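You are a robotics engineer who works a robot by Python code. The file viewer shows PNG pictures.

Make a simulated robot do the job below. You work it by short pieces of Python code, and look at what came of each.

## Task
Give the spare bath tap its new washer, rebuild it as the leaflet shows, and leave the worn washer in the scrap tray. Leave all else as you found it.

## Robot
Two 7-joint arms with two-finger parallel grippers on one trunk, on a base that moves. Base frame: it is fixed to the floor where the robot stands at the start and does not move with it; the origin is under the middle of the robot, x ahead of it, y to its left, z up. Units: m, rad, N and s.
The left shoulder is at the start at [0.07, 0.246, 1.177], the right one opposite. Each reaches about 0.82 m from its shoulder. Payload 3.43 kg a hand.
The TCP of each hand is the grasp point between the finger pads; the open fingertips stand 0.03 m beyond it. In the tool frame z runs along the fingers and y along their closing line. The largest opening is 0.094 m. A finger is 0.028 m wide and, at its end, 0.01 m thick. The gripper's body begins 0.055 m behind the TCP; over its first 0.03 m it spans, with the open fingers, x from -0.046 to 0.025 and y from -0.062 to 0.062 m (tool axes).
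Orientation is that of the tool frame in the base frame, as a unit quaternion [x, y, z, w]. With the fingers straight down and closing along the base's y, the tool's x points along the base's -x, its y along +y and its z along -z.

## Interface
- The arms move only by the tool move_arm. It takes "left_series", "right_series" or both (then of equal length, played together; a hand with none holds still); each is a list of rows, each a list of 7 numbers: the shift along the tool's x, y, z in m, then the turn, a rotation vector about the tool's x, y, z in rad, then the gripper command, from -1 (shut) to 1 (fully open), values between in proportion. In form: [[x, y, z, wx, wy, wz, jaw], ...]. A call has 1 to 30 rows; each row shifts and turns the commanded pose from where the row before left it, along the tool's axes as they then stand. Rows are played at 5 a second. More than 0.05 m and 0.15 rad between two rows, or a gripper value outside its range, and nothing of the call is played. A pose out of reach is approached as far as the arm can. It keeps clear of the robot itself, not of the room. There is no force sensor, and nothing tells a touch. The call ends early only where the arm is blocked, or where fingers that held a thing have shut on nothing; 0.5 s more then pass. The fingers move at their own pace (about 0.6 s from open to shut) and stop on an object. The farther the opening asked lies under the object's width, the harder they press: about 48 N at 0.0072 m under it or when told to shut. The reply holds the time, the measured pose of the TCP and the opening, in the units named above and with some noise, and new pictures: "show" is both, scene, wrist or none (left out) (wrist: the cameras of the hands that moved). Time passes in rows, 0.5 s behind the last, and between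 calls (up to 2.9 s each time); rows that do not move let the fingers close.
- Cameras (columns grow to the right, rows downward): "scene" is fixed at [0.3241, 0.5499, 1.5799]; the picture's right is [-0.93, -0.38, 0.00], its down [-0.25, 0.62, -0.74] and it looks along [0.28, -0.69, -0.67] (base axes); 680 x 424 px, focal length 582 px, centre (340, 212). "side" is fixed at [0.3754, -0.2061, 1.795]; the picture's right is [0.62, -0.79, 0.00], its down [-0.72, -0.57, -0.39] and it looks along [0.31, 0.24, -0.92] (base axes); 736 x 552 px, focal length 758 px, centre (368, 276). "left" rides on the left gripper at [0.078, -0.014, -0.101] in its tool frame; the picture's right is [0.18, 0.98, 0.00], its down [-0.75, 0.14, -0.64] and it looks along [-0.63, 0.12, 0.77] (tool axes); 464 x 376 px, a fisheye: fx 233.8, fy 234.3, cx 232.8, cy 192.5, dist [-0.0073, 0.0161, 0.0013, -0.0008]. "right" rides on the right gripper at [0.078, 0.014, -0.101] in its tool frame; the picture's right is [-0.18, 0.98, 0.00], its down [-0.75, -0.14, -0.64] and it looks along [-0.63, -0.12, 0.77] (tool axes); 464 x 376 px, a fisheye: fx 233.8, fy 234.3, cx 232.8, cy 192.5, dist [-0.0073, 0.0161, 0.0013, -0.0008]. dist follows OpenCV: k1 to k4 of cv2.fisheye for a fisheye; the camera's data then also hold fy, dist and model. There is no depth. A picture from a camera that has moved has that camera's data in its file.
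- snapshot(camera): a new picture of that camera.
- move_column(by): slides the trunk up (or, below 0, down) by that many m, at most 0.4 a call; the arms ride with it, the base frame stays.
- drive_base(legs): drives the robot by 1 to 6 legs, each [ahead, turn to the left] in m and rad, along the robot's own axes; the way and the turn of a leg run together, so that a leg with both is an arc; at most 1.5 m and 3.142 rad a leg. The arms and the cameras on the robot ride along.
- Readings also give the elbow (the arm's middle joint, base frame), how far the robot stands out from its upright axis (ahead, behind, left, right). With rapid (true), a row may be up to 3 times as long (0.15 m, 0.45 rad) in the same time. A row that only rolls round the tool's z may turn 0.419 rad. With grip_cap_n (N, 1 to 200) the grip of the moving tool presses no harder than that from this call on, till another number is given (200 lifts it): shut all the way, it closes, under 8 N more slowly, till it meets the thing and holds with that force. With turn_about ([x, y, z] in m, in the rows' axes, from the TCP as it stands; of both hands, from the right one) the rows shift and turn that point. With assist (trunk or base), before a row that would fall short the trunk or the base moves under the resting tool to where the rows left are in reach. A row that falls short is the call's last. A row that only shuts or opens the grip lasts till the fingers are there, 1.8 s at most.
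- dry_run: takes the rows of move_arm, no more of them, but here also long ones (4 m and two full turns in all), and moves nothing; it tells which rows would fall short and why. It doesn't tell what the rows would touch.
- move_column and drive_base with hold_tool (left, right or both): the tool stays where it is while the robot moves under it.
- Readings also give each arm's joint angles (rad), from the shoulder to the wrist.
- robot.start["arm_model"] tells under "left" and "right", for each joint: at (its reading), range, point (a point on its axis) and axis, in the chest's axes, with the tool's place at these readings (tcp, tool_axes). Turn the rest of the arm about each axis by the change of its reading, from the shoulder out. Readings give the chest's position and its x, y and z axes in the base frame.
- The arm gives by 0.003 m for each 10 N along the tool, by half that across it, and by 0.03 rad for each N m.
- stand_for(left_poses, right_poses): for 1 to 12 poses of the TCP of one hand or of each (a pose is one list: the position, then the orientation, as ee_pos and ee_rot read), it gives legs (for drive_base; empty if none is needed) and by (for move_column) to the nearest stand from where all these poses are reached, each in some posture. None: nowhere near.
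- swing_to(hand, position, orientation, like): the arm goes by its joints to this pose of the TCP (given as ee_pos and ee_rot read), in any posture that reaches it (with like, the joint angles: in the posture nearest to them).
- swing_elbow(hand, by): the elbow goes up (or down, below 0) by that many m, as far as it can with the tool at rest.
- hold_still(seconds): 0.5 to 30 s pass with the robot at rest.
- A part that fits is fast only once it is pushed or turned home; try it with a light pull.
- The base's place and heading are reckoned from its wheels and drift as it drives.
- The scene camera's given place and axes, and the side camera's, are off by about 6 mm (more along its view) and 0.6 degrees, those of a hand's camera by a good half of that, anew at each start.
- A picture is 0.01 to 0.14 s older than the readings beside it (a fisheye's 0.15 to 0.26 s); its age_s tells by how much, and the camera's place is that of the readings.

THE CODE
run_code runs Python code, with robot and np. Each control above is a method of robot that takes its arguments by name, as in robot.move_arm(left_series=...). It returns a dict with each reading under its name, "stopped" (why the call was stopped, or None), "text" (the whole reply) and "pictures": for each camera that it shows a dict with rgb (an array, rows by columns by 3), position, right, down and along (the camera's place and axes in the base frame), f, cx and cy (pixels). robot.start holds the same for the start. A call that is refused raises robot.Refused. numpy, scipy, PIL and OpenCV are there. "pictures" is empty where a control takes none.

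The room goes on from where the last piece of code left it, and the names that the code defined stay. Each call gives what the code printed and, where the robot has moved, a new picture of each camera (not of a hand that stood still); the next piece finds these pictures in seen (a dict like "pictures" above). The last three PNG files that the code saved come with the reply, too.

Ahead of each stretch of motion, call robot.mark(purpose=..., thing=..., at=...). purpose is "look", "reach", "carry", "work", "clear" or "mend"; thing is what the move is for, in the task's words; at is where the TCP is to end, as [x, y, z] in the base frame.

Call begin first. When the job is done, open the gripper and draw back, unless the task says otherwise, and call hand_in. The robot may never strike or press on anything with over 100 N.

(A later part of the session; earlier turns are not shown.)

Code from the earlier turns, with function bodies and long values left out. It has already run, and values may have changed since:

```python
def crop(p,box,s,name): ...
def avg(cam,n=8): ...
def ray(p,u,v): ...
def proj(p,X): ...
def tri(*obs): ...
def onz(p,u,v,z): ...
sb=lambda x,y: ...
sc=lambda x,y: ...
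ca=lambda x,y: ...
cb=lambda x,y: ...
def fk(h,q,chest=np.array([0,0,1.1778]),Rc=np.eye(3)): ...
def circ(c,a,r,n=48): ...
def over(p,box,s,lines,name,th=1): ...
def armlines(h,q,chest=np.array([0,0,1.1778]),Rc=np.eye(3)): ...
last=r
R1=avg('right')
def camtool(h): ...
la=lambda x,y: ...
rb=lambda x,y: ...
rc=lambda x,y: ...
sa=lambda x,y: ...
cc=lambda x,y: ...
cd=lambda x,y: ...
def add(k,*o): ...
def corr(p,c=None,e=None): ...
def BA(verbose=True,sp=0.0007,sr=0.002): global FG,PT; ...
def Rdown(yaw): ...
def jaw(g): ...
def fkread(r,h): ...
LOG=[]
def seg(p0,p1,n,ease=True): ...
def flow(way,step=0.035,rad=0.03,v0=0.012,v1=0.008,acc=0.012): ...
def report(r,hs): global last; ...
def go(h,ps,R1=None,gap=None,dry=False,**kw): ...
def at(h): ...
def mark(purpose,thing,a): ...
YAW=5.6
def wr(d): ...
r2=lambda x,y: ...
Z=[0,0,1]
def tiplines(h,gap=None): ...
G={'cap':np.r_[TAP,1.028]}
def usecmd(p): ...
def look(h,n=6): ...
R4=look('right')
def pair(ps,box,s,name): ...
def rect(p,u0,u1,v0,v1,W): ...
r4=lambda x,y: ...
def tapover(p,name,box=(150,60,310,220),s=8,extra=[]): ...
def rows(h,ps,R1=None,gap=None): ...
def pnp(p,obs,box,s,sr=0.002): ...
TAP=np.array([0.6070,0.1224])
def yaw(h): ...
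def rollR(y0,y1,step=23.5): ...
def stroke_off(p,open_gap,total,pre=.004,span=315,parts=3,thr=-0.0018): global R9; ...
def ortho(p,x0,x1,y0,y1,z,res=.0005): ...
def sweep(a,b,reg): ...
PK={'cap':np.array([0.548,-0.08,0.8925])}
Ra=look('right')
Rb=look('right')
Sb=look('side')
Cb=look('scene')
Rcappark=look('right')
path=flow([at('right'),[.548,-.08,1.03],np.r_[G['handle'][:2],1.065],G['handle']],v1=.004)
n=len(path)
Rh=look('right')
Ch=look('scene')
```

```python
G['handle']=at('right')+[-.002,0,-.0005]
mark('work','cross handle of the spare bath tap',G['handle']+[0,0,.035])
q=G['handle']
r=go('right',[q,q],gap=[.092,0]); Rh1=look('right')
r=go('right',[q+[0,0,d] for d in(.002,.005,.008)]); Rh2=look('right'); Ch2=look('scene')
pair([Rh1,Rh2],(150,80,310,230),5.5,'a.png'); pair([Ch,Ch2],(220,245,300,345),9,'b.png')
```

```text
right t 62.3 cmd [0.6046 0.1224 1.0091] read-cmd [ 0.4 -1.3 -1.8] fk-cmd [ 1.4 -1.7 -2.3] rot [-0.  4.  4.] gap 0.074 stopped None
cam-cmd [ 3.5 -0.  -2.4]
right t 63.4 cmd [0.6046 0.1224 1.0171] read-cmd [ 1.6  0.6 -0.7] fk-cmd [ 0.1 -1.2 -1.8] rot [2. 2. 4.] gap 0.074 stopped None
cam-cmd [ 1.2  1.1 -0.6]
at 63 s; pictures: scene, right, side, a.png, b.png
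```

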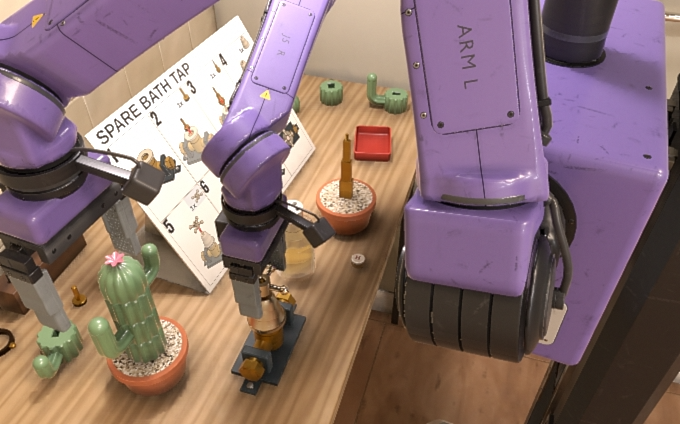

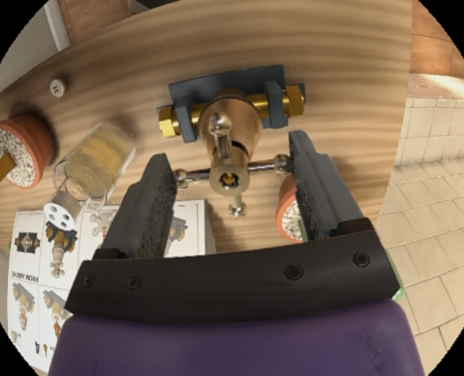

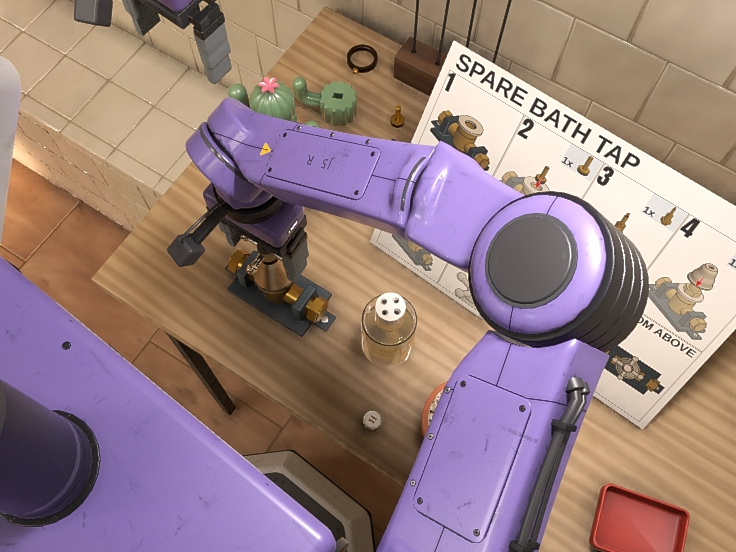

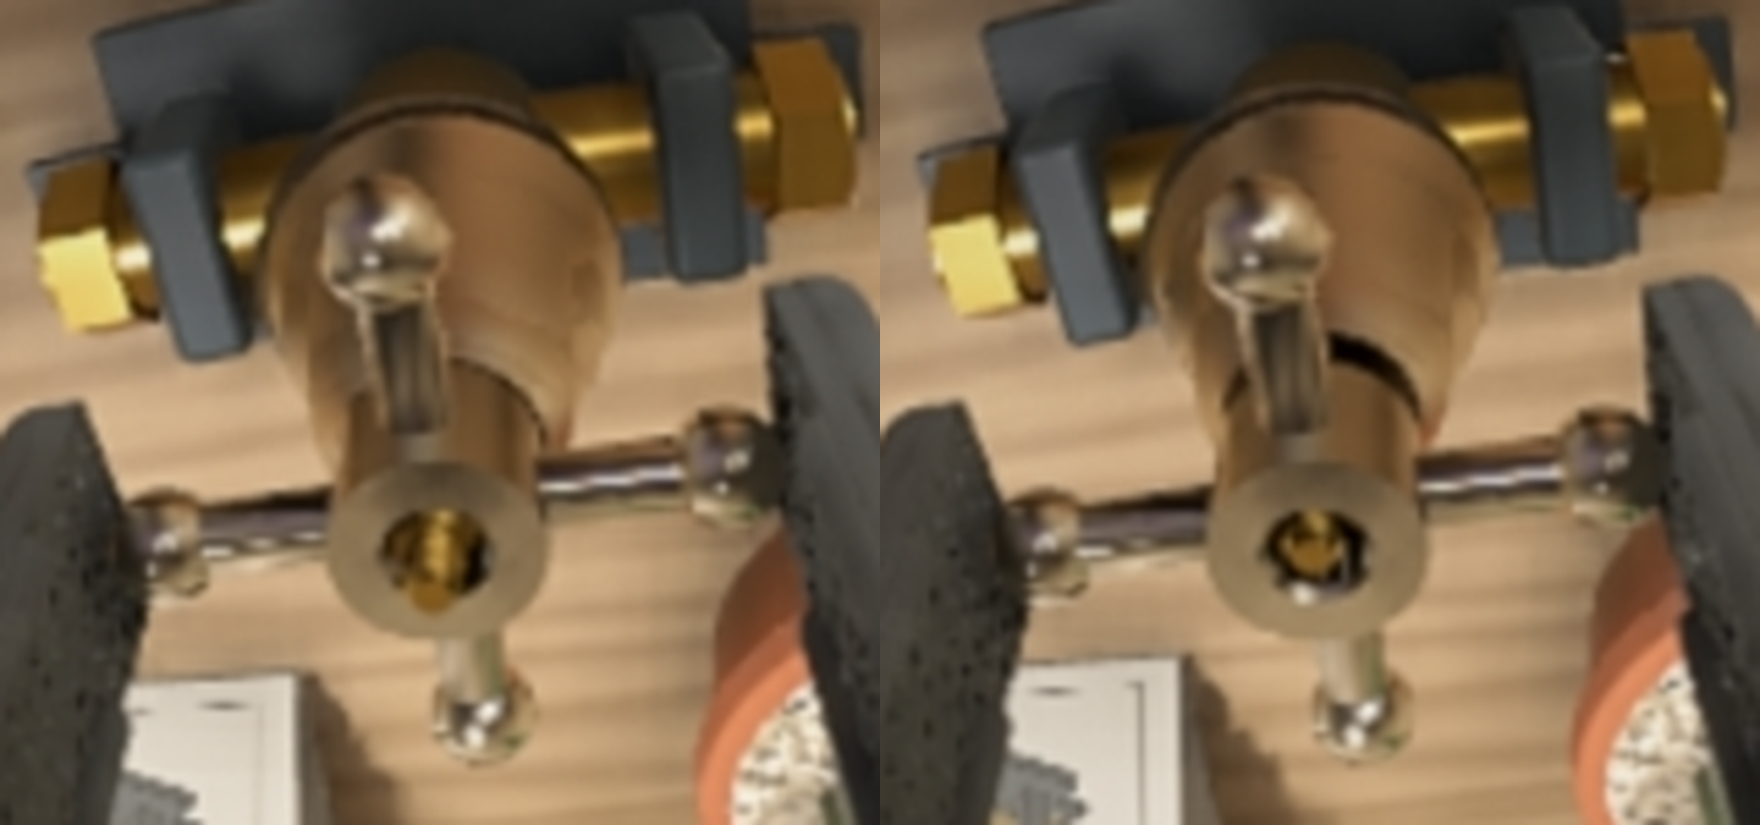

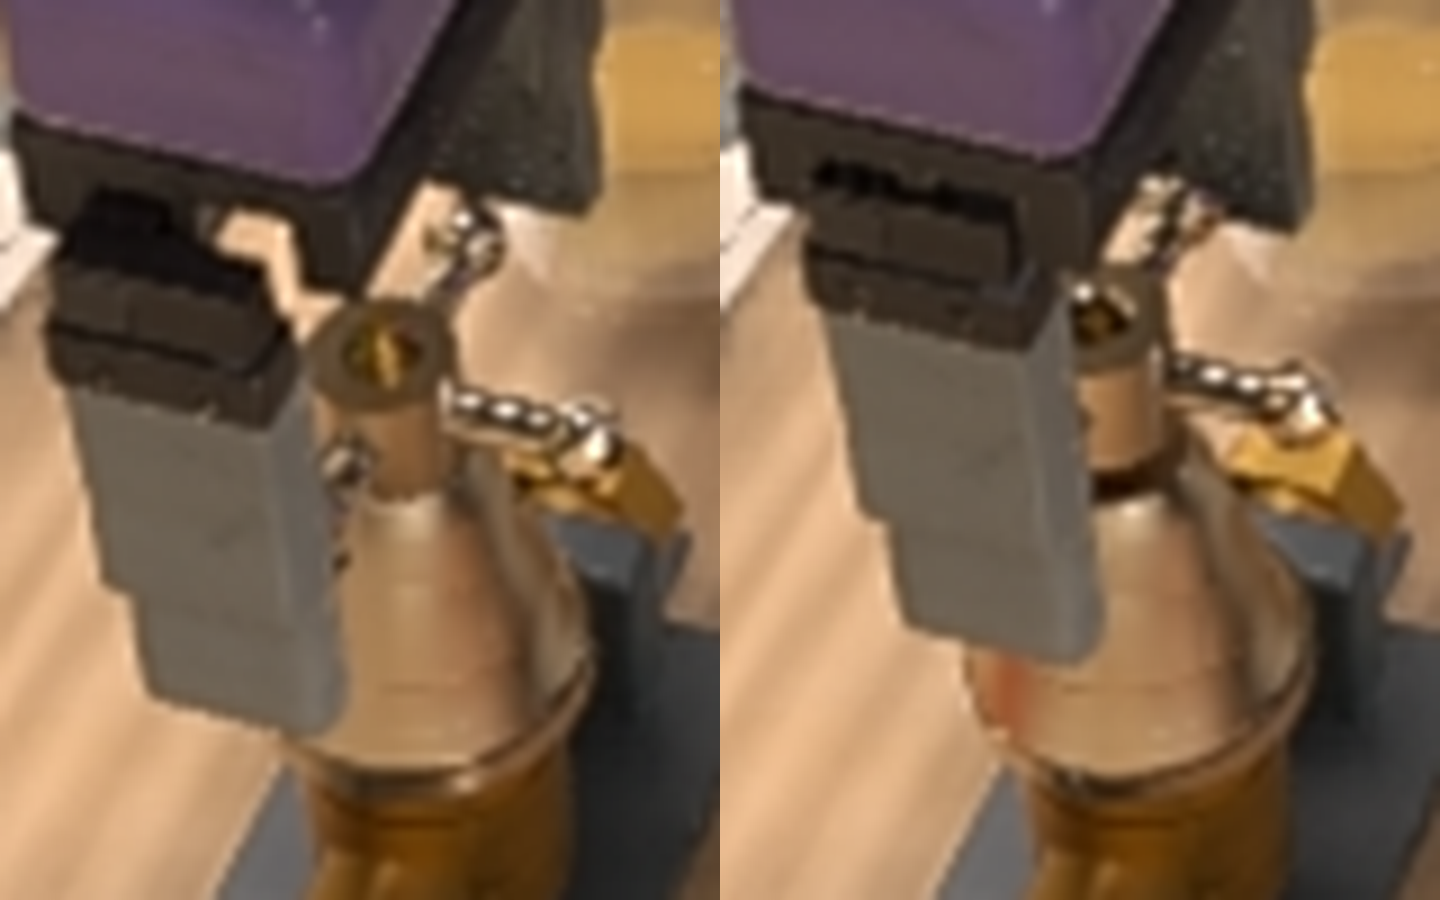

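```python
r=go('right',[q+[0,0,d] for d in(.014,.022,.029,.032)]); Rh3=look('right')
PK['handle']=np.array([0.545,0.002,0.8928])
mark('carry','cross handle of the spare bath tap',PK['handle'])
path=flow([at('right'),q+[0,0,.045],[.545,.002,1.05],PK['handle']],v0=.008,v1=.003)
r=go('right',path)
Rh4=look('right');Ch4=look('scene');Sh4=look('side')
pair([Rh3,Rh4],(150,80,310,230),5.5,'a.png')
Ls=[circ([*TAP,z],Z,r_) for z,r_ in[(.9755,.0115),(.96,.017),(.945,.0225),(.93,.025),(.924,.0265)]]
over(corr(Ch4),(225,265,305,355),13,Ls,'b.png'); over(corr(Rh4),(330,130,464,290),8,Ls,'c.png')
```

```text
right t 64.6 cmd [0.6046 0.1224 1.0411] read-cmd [-1.1 -0.3 -0.6] fk-cmd [-0.7 -0.9 -0.7] rot [4. 0. 4.] gap 0.074 stopped None
cam-cmd [-0.2 -0.6 -1.1]
right t 67.3 cmd [0.545  0.002  0.8928] read-cmd [ 1.9 -1.1 -1. ] fk-cmd [ 2.1 -0.7 -1.2] rot [4. 0. 4.] gap 0.074 stopped None
cam-cmd [ 2.3 -0.5 -1.5]
at 67 s; pictures: scene, right, side, a.png, b.png, c.png
```

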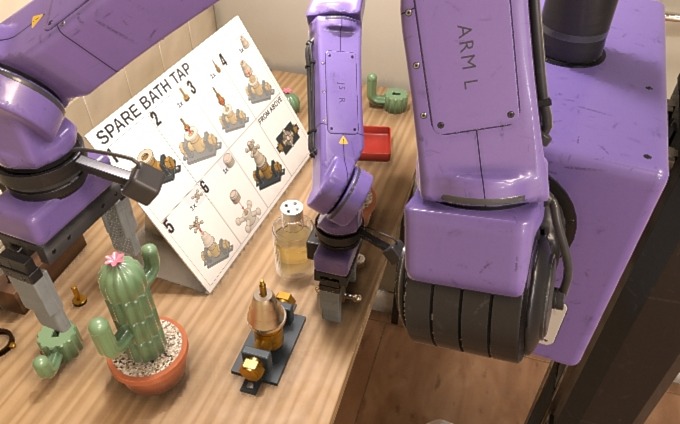

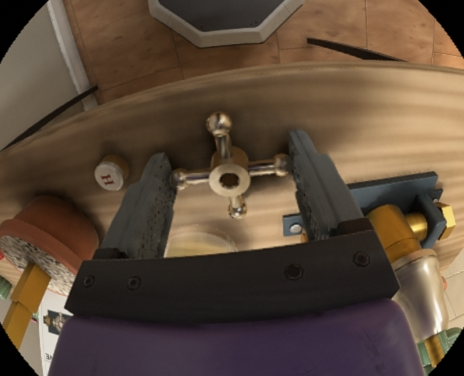

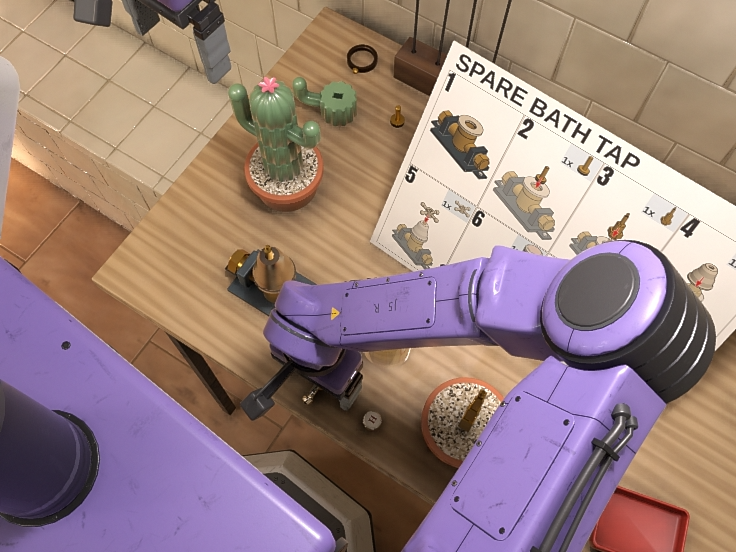

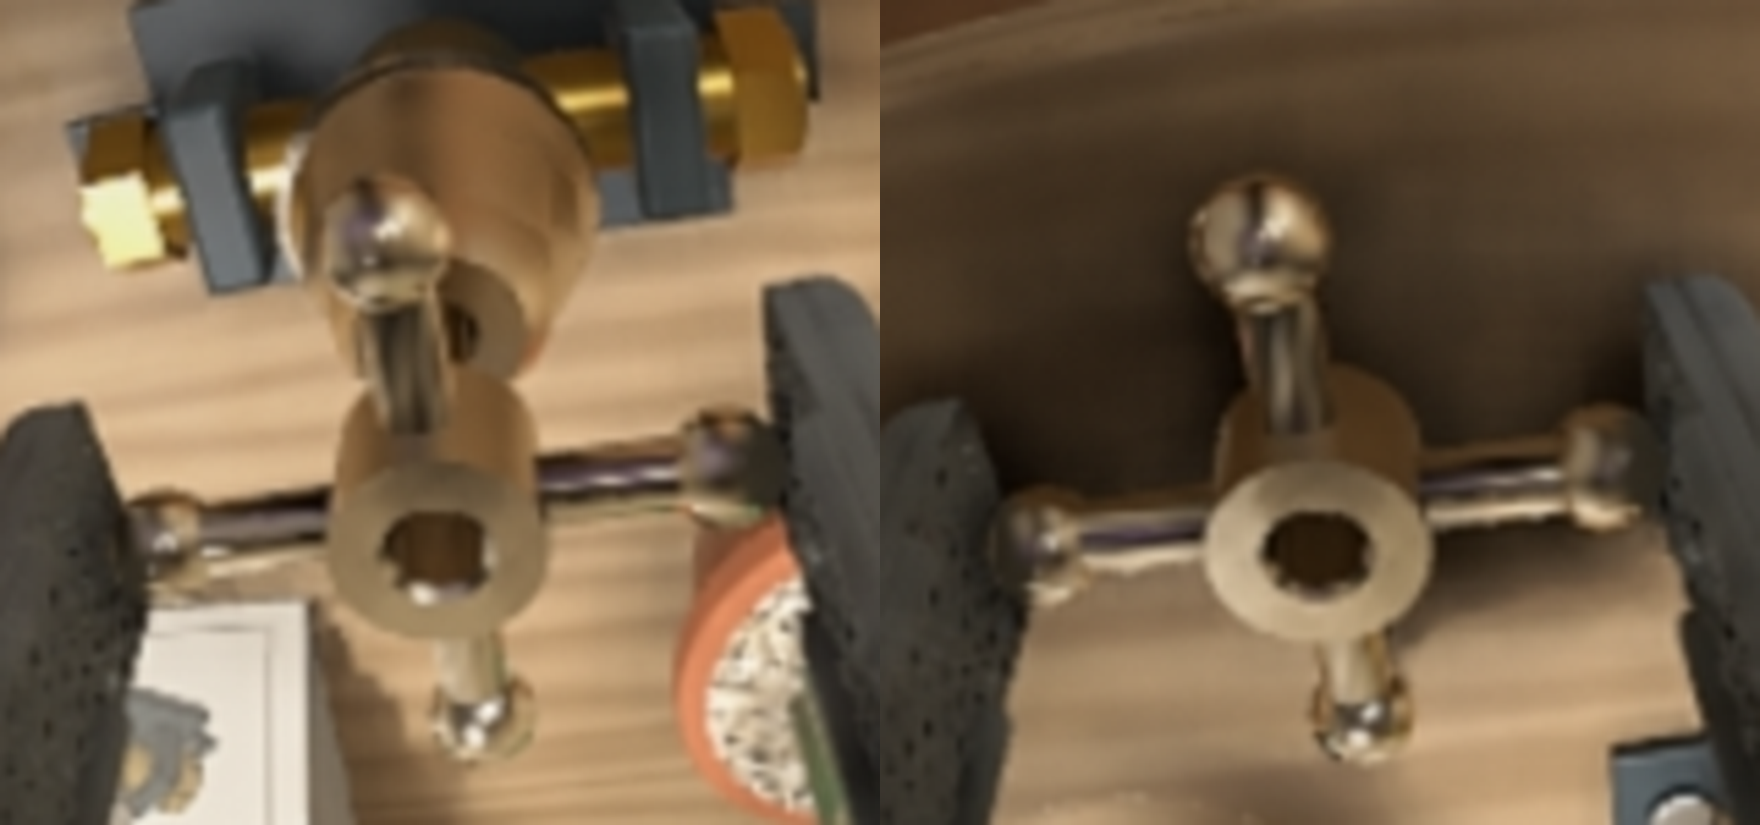

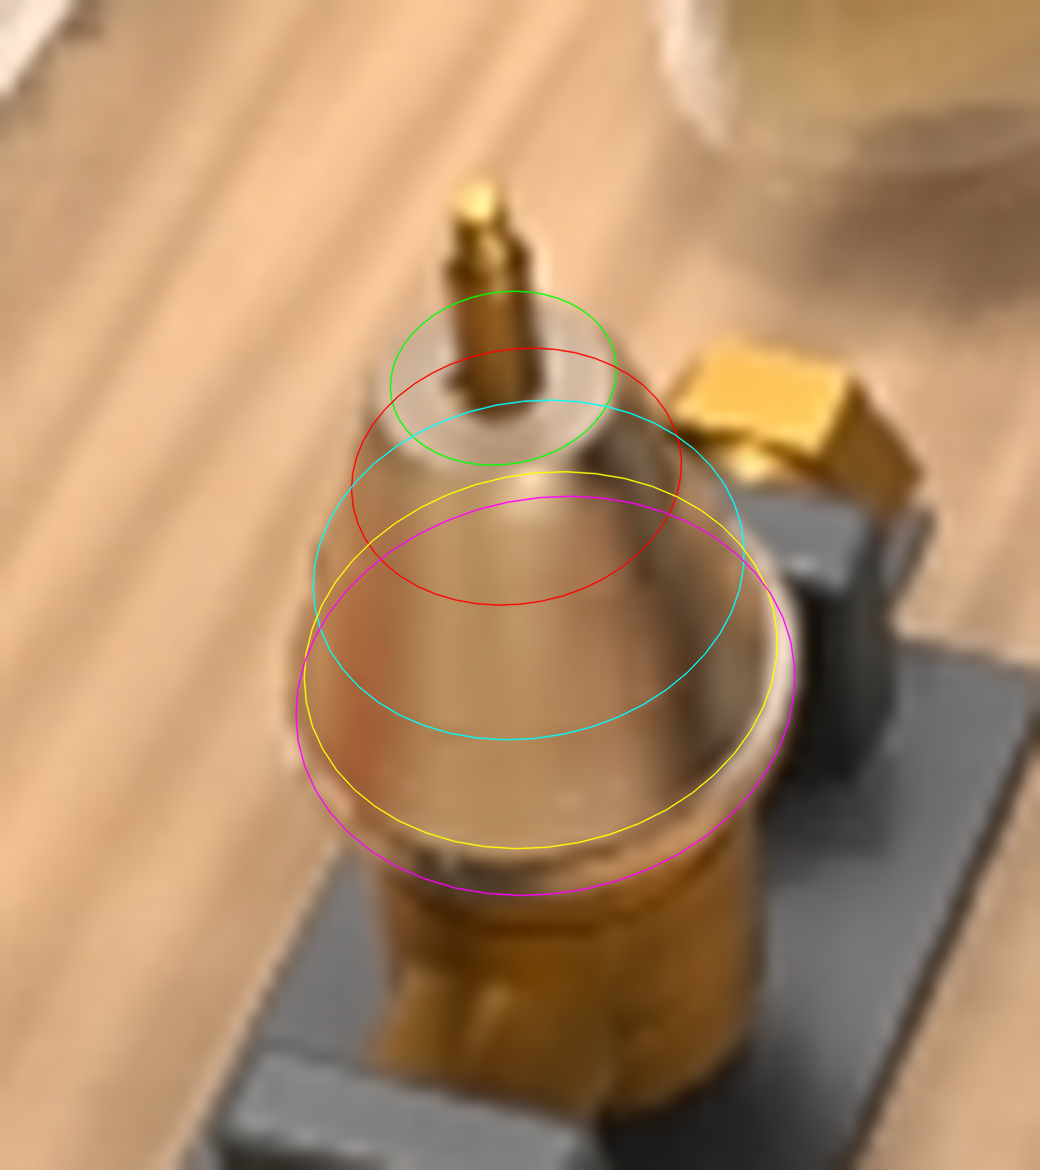

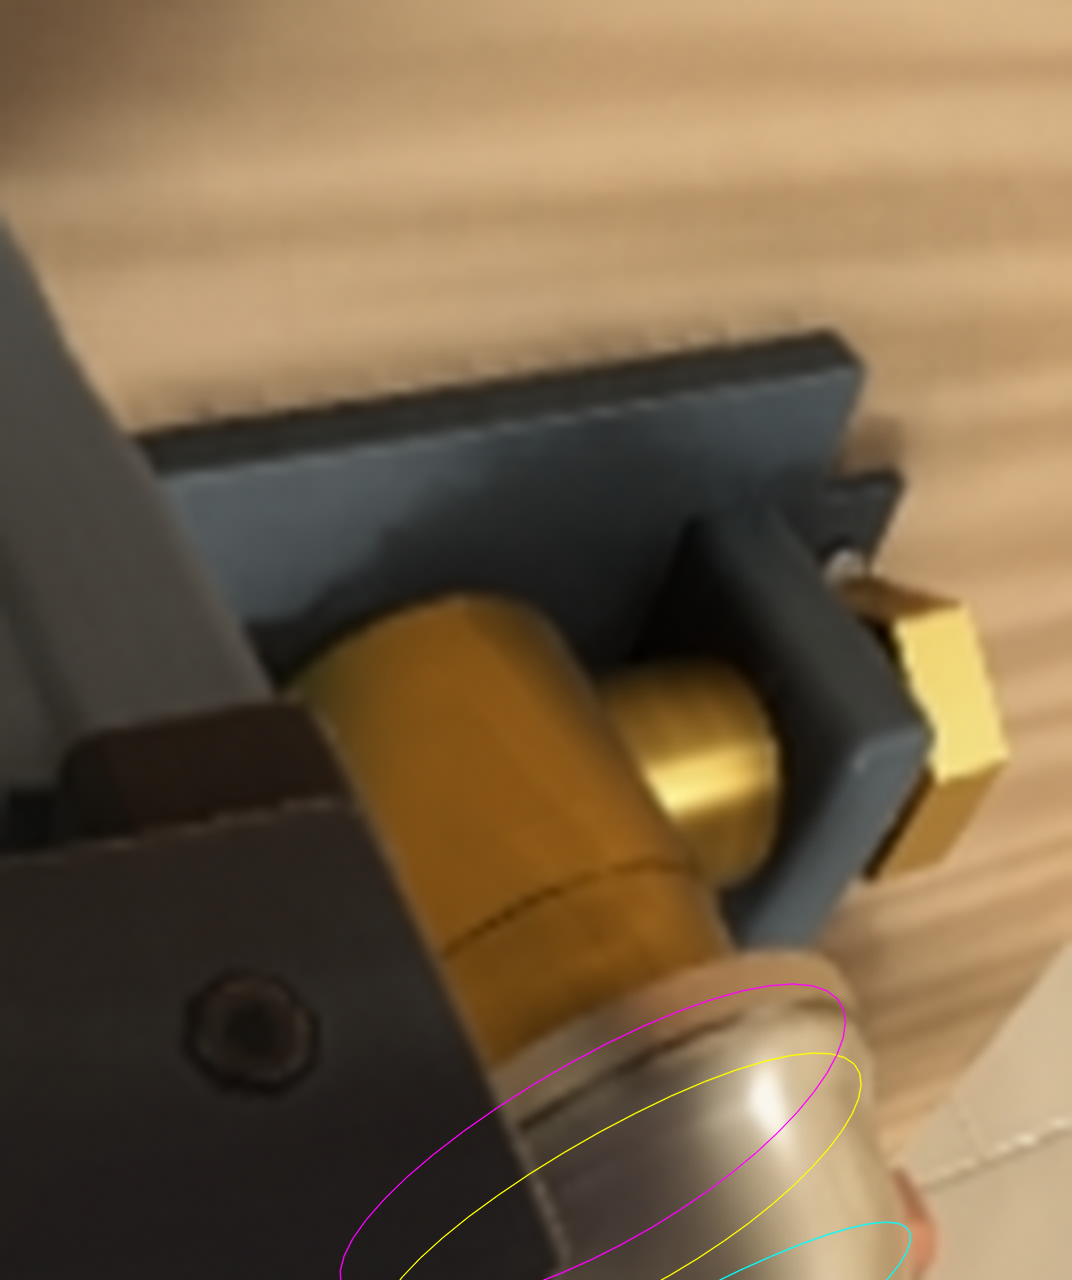

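```python
PK['handle']=PK['handle']-[0,0,.0007]
mark('clear','cross handle of the spare bath tap',PK['handle'])
r=go('right',[PK['handle']]*2,gap=[0,0.090]); Rhpark=look('right')
G['cover']=np.array([0.6056,0.1226,0.9605])
mark('reach','cover of the spare bath tap',G['cover'])
path=flow([at('right'),[.545,.002,1.04],np.r_[G['cover'][:2],1.06],G['cover']],v1=.004); path.append(path[-1])
n=len(path); r=go('right',path,gap=list(np.interp(np.arange(n),[0,3,7,n],[.09,.09,.07,.07])))
Rc=look('right');Cc=look('scene')
Ls=[circ([*TAP,z],Z,r_) for z,r_ in[(.975,.0125),(.926,.0268)]]
tapover(Rc,'a.png',box=(130,60,330,260),s=6.5,extra=tiplines('right')+Ls); pair([Rh4,Rhpark],(150,80,310,230),5,'b.png'); over(corr(Cc),(220,255,400,365),7,tiplines('right'),'c.png')
```

```text
right t 67.9 cmd [0.545  0.002  0.8921] read-cmd [ 1.8 -1.1 -0.5] fk-cmd [ 1.8 -1.4 -1.2] rot [4. 0. 4.] gap 0.0895 stopped None
cam-cmd [ 2.3 -0.6 -0.9]
right t 71.0 cmd [0.6056 0.1226 0.9605] read-cmd [-0.7  0.1 -2.5] fk-cmd [ 1.3  0.6 -2.2] rot [0. 0. 2.] gap 0.0701 stopped None
cam-cmd [ 0.4  1.3 -1.9]
at 71 s; pictures: scene, right, side, a.png, b.png, c.png
```

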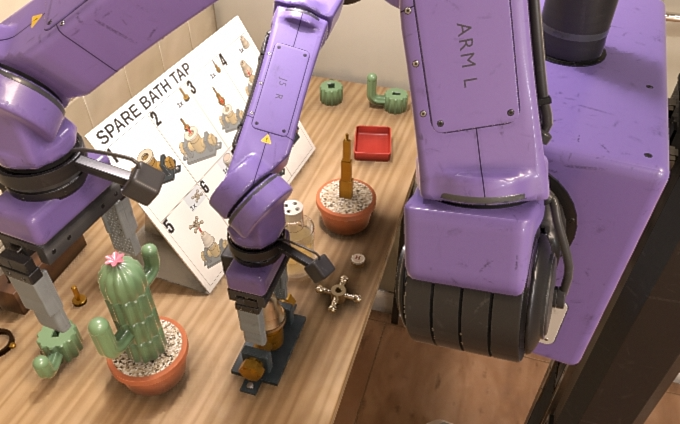

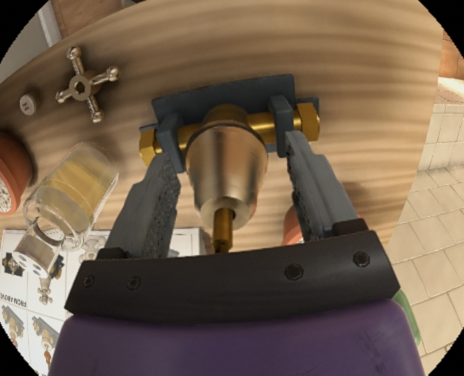

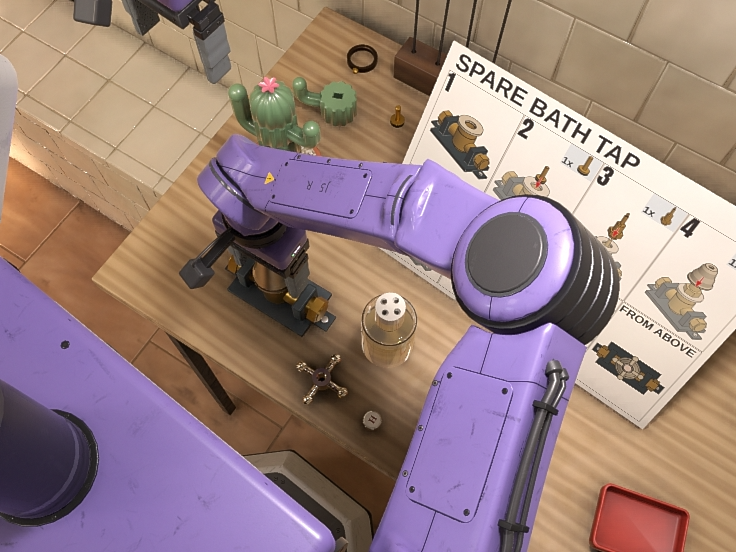

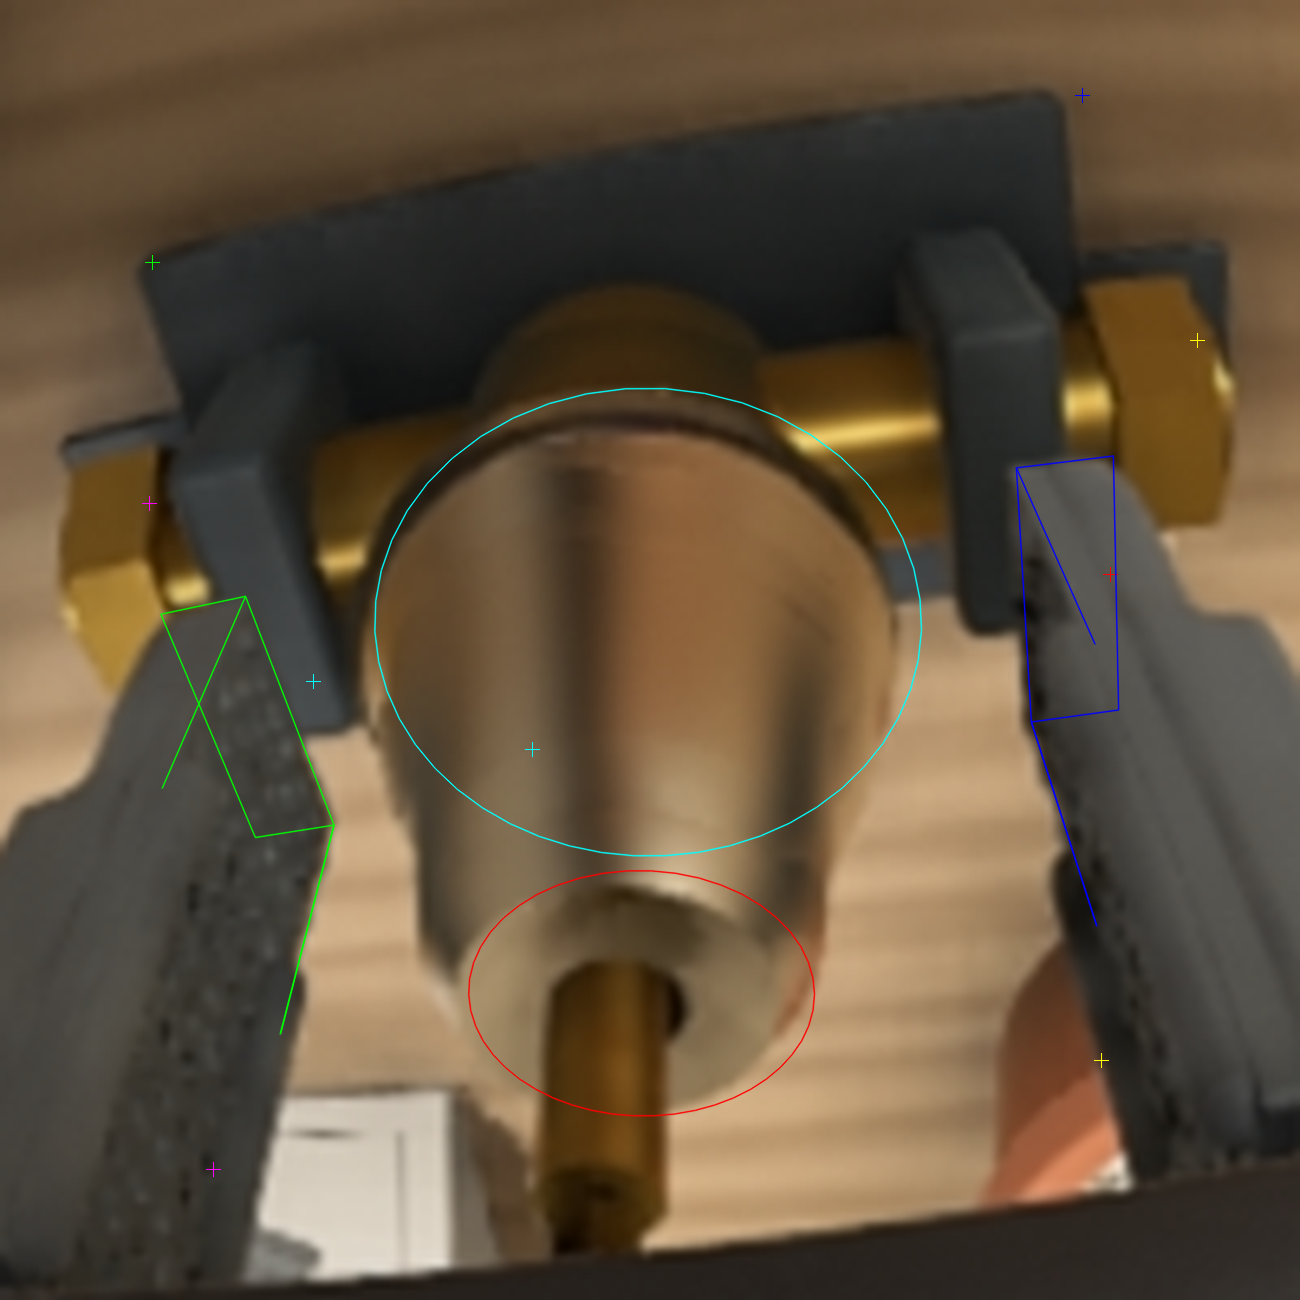

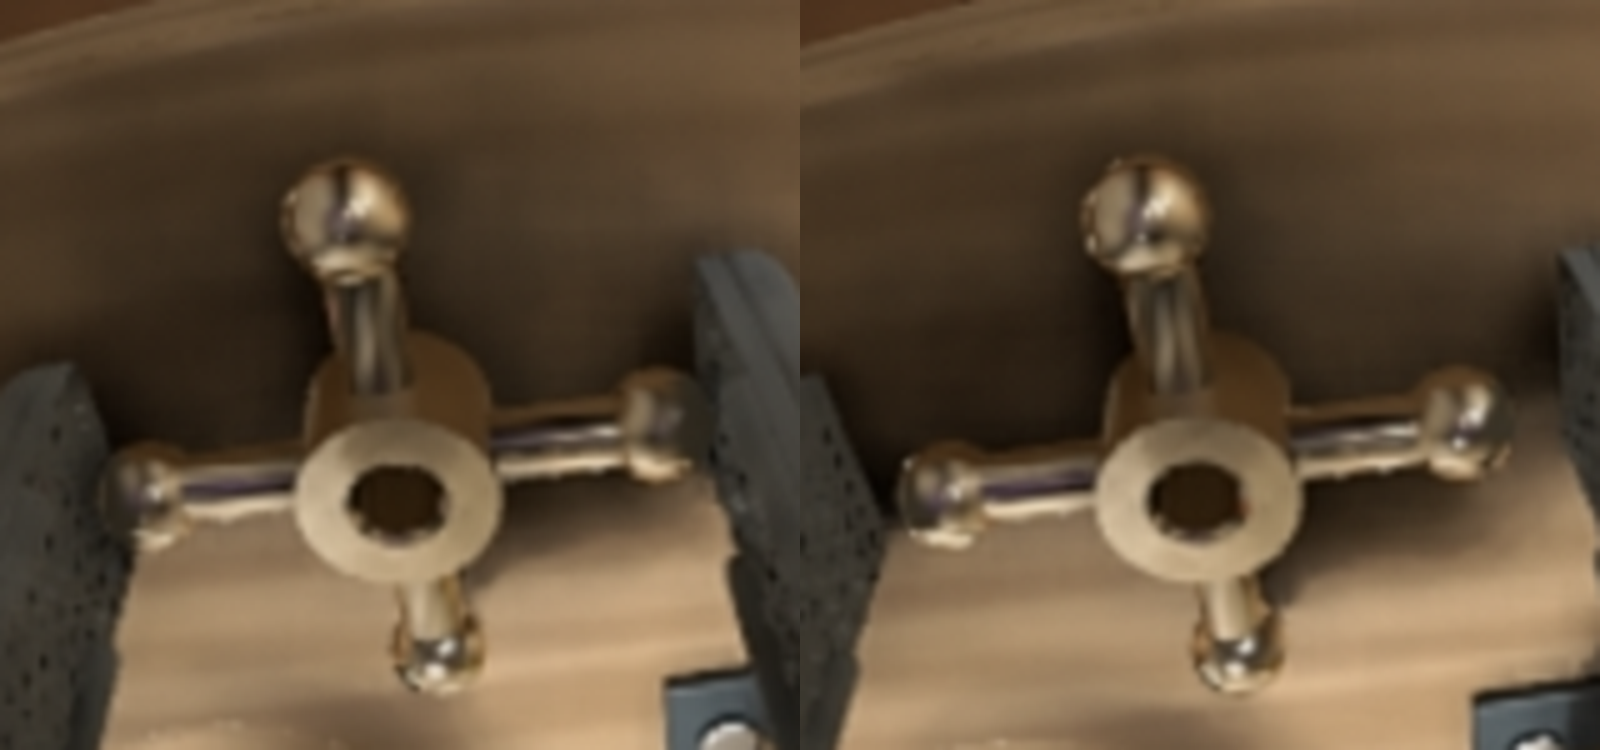

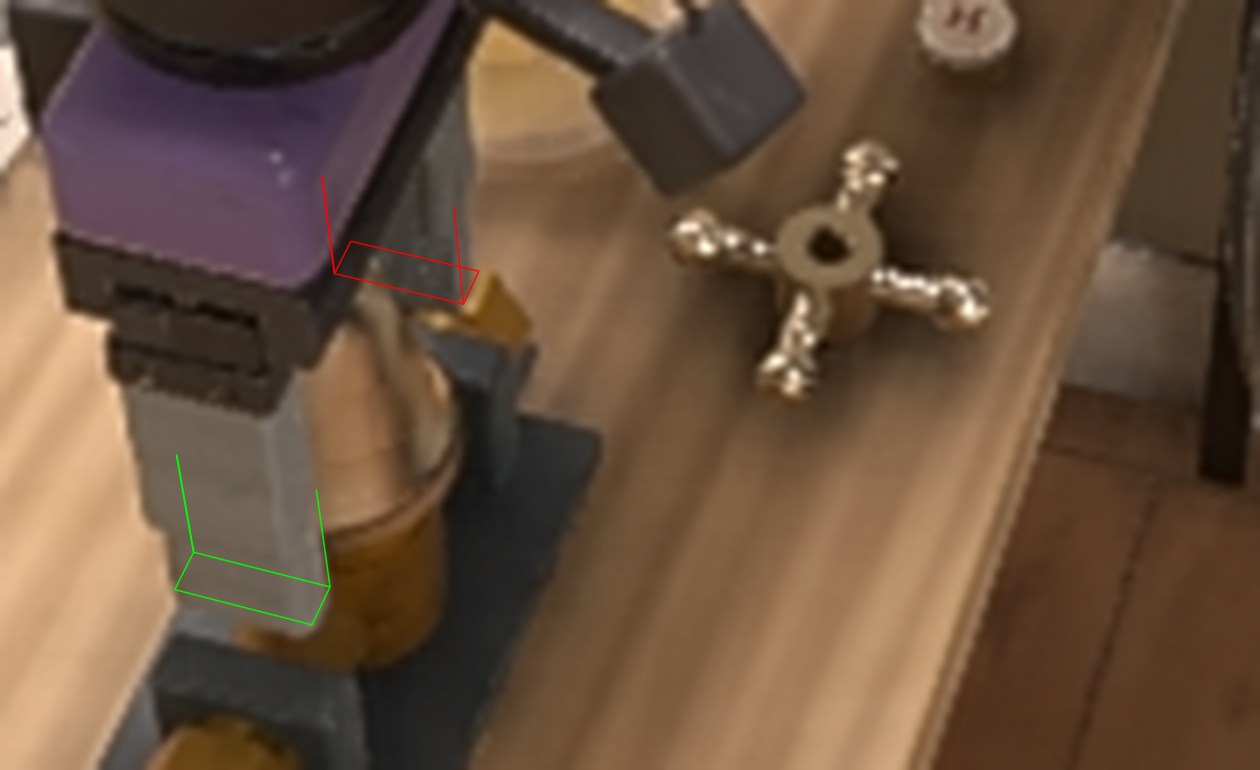

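```python
G['cover']=at('right')+[.0003,-.0016,.001]; q=G['cover']
mark('work','cover of the spare bath tap',q+[0,0,.085])
r=go('right',[q,q],gap=[.07,0]); Rc1=look('right')
r=go('right',[q+[0,0,d] for d in(.002,.005)]); Rc2=look('right'); Cc2=look('scene')
pair([Rc1,Rc2],(160,90,300,265),6,'a.png'); pair([Cc,Cc2],(220,275,300,365),9,'b.png')
```

```text
right t 72.1 cmd [0.6059 0.121  0.9615] read-cmd [-1.3  0.6 -2.3] fk-cmd [ 0.5  0.1 -2.3] rot [-2. -0.  2.] gap 0.052 stopped None
cam-cmd [-0.6  2.6 -2.1]
right t 72.8 cmd [0.6059 0.121  0.9665] read-cmd [-1.2  0.6 -7.2] fk-cmd [-1.1  1.  -6.8] rot [-0.  4.  2.] gap 0.052 stopped None
cam-cmd [ 0.1  0.7 -7.9]
at 73 s; pictures: scene, right, side, a.png, b.png
```

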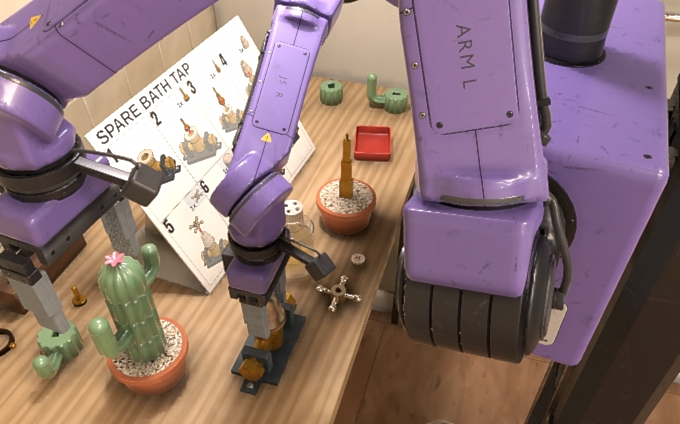

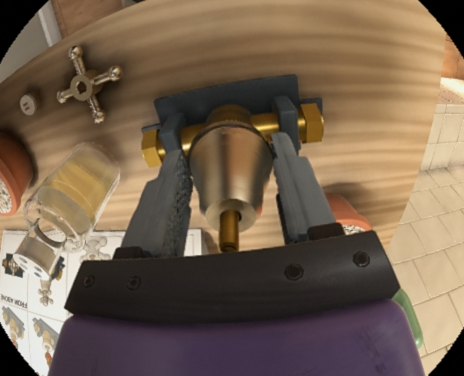

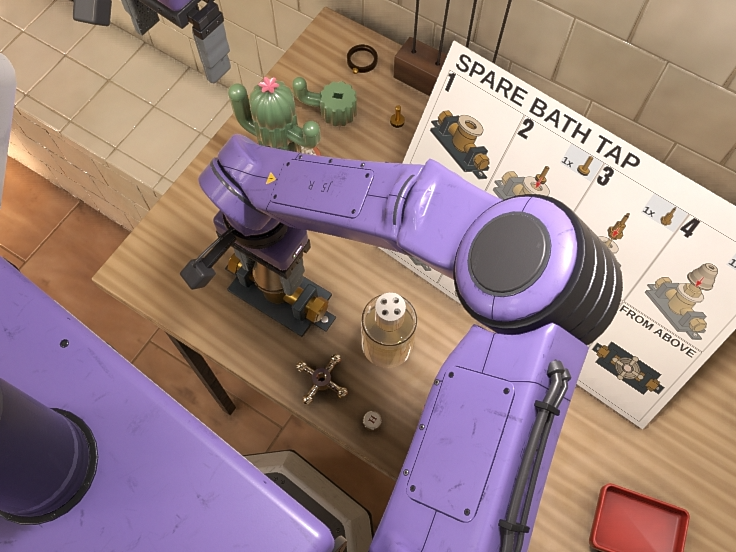

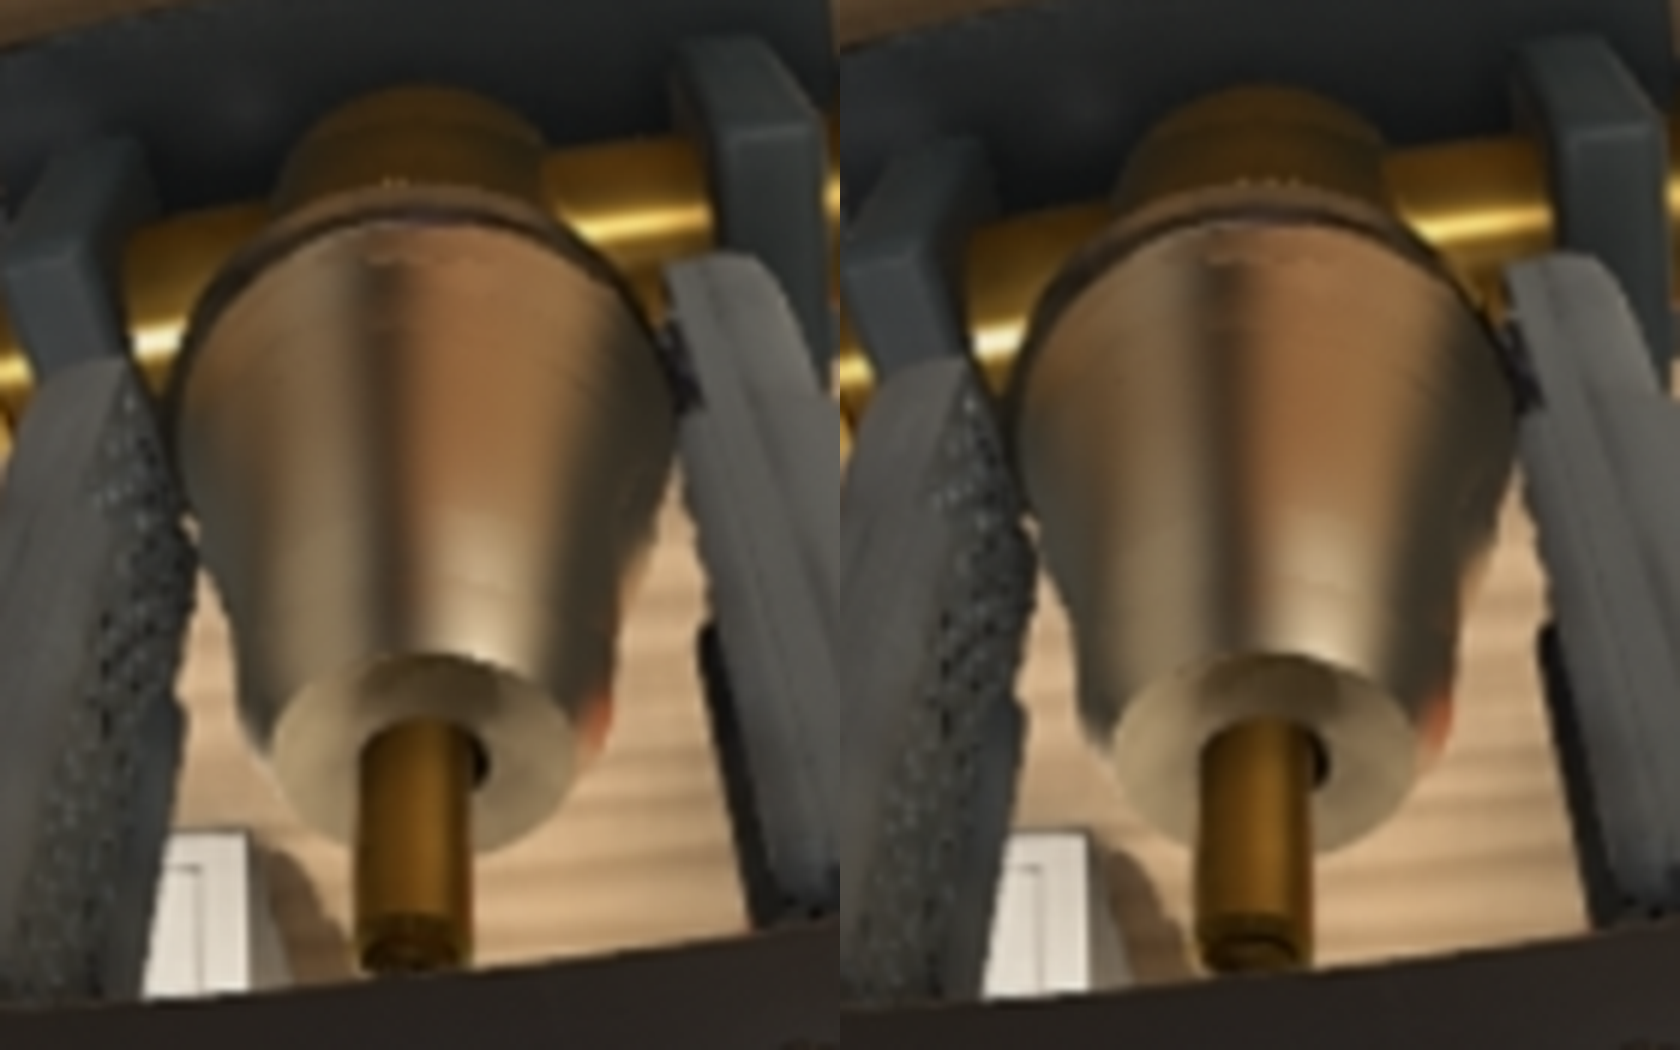

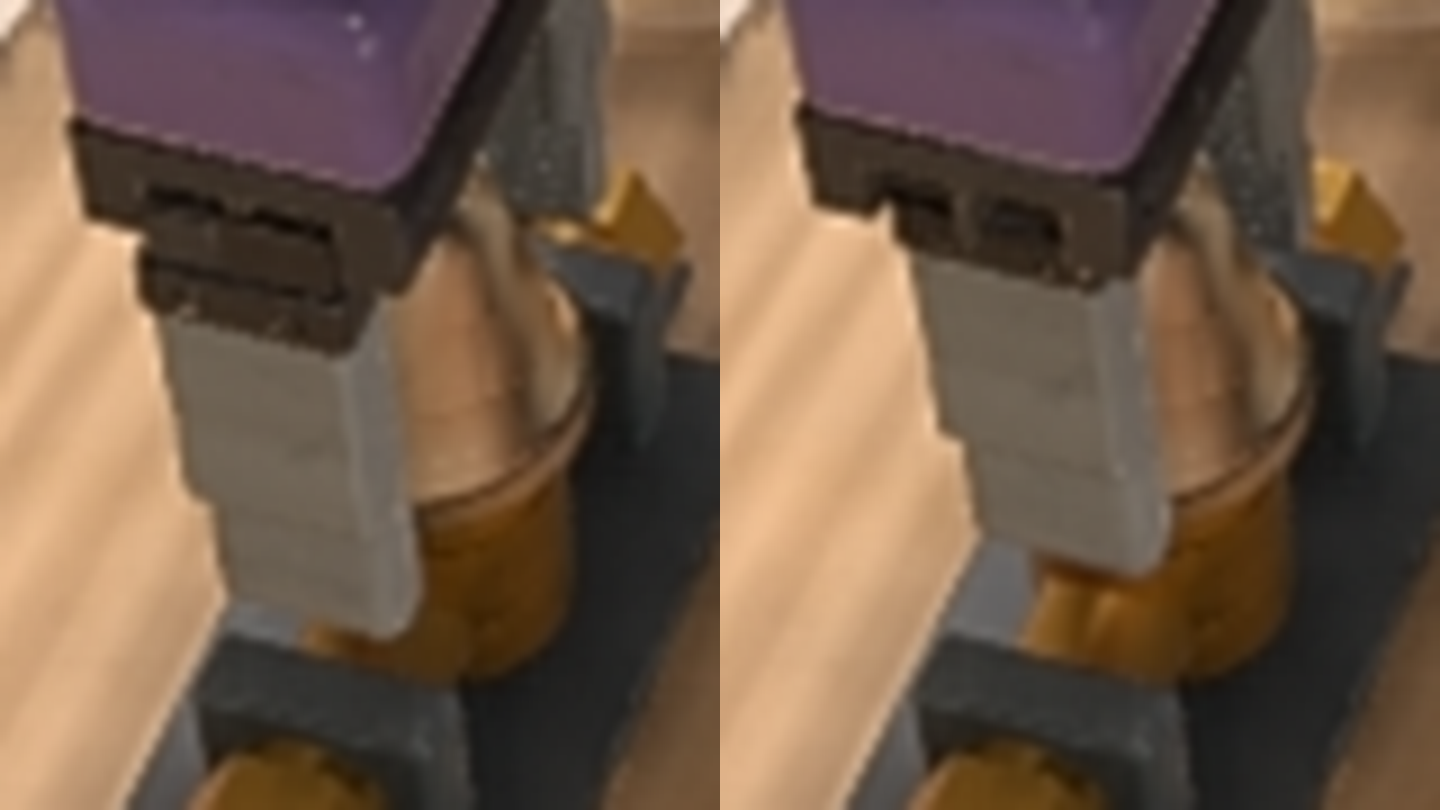

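```python
print([l for l in last['text'].split('\n') if 'allow' in l])
ps=[q+[0,0,.003]]*5; Rs=[Rdown(YAW+a) for a in(7,19,32,45,45)]
r=go('right',ps,Rs); Rc3=look('right',10); Cc3=look('scene')
pair([Rc2,Rc3],(160,90,300,265),6,'a.png'); pair([Cc2,Cc3],(220,275,300,365),9,'b.png')
```

```text
["right joints allow a turn about the tool's z of: [4.887, -1.047]"]
right t 74.2 cmd [0.6059 0.121  0.9645] read-cmd [ 0.6  0.6 -0.7] fk-cmd [-0.7  1.   0.7] rot [ 5.  3. -3.] gap 0.0464 stopped None
cam-cmd [ 0.9  1.3 -0.5]
at 74 s; pictures: scene, right, side, a.png, b.png
```

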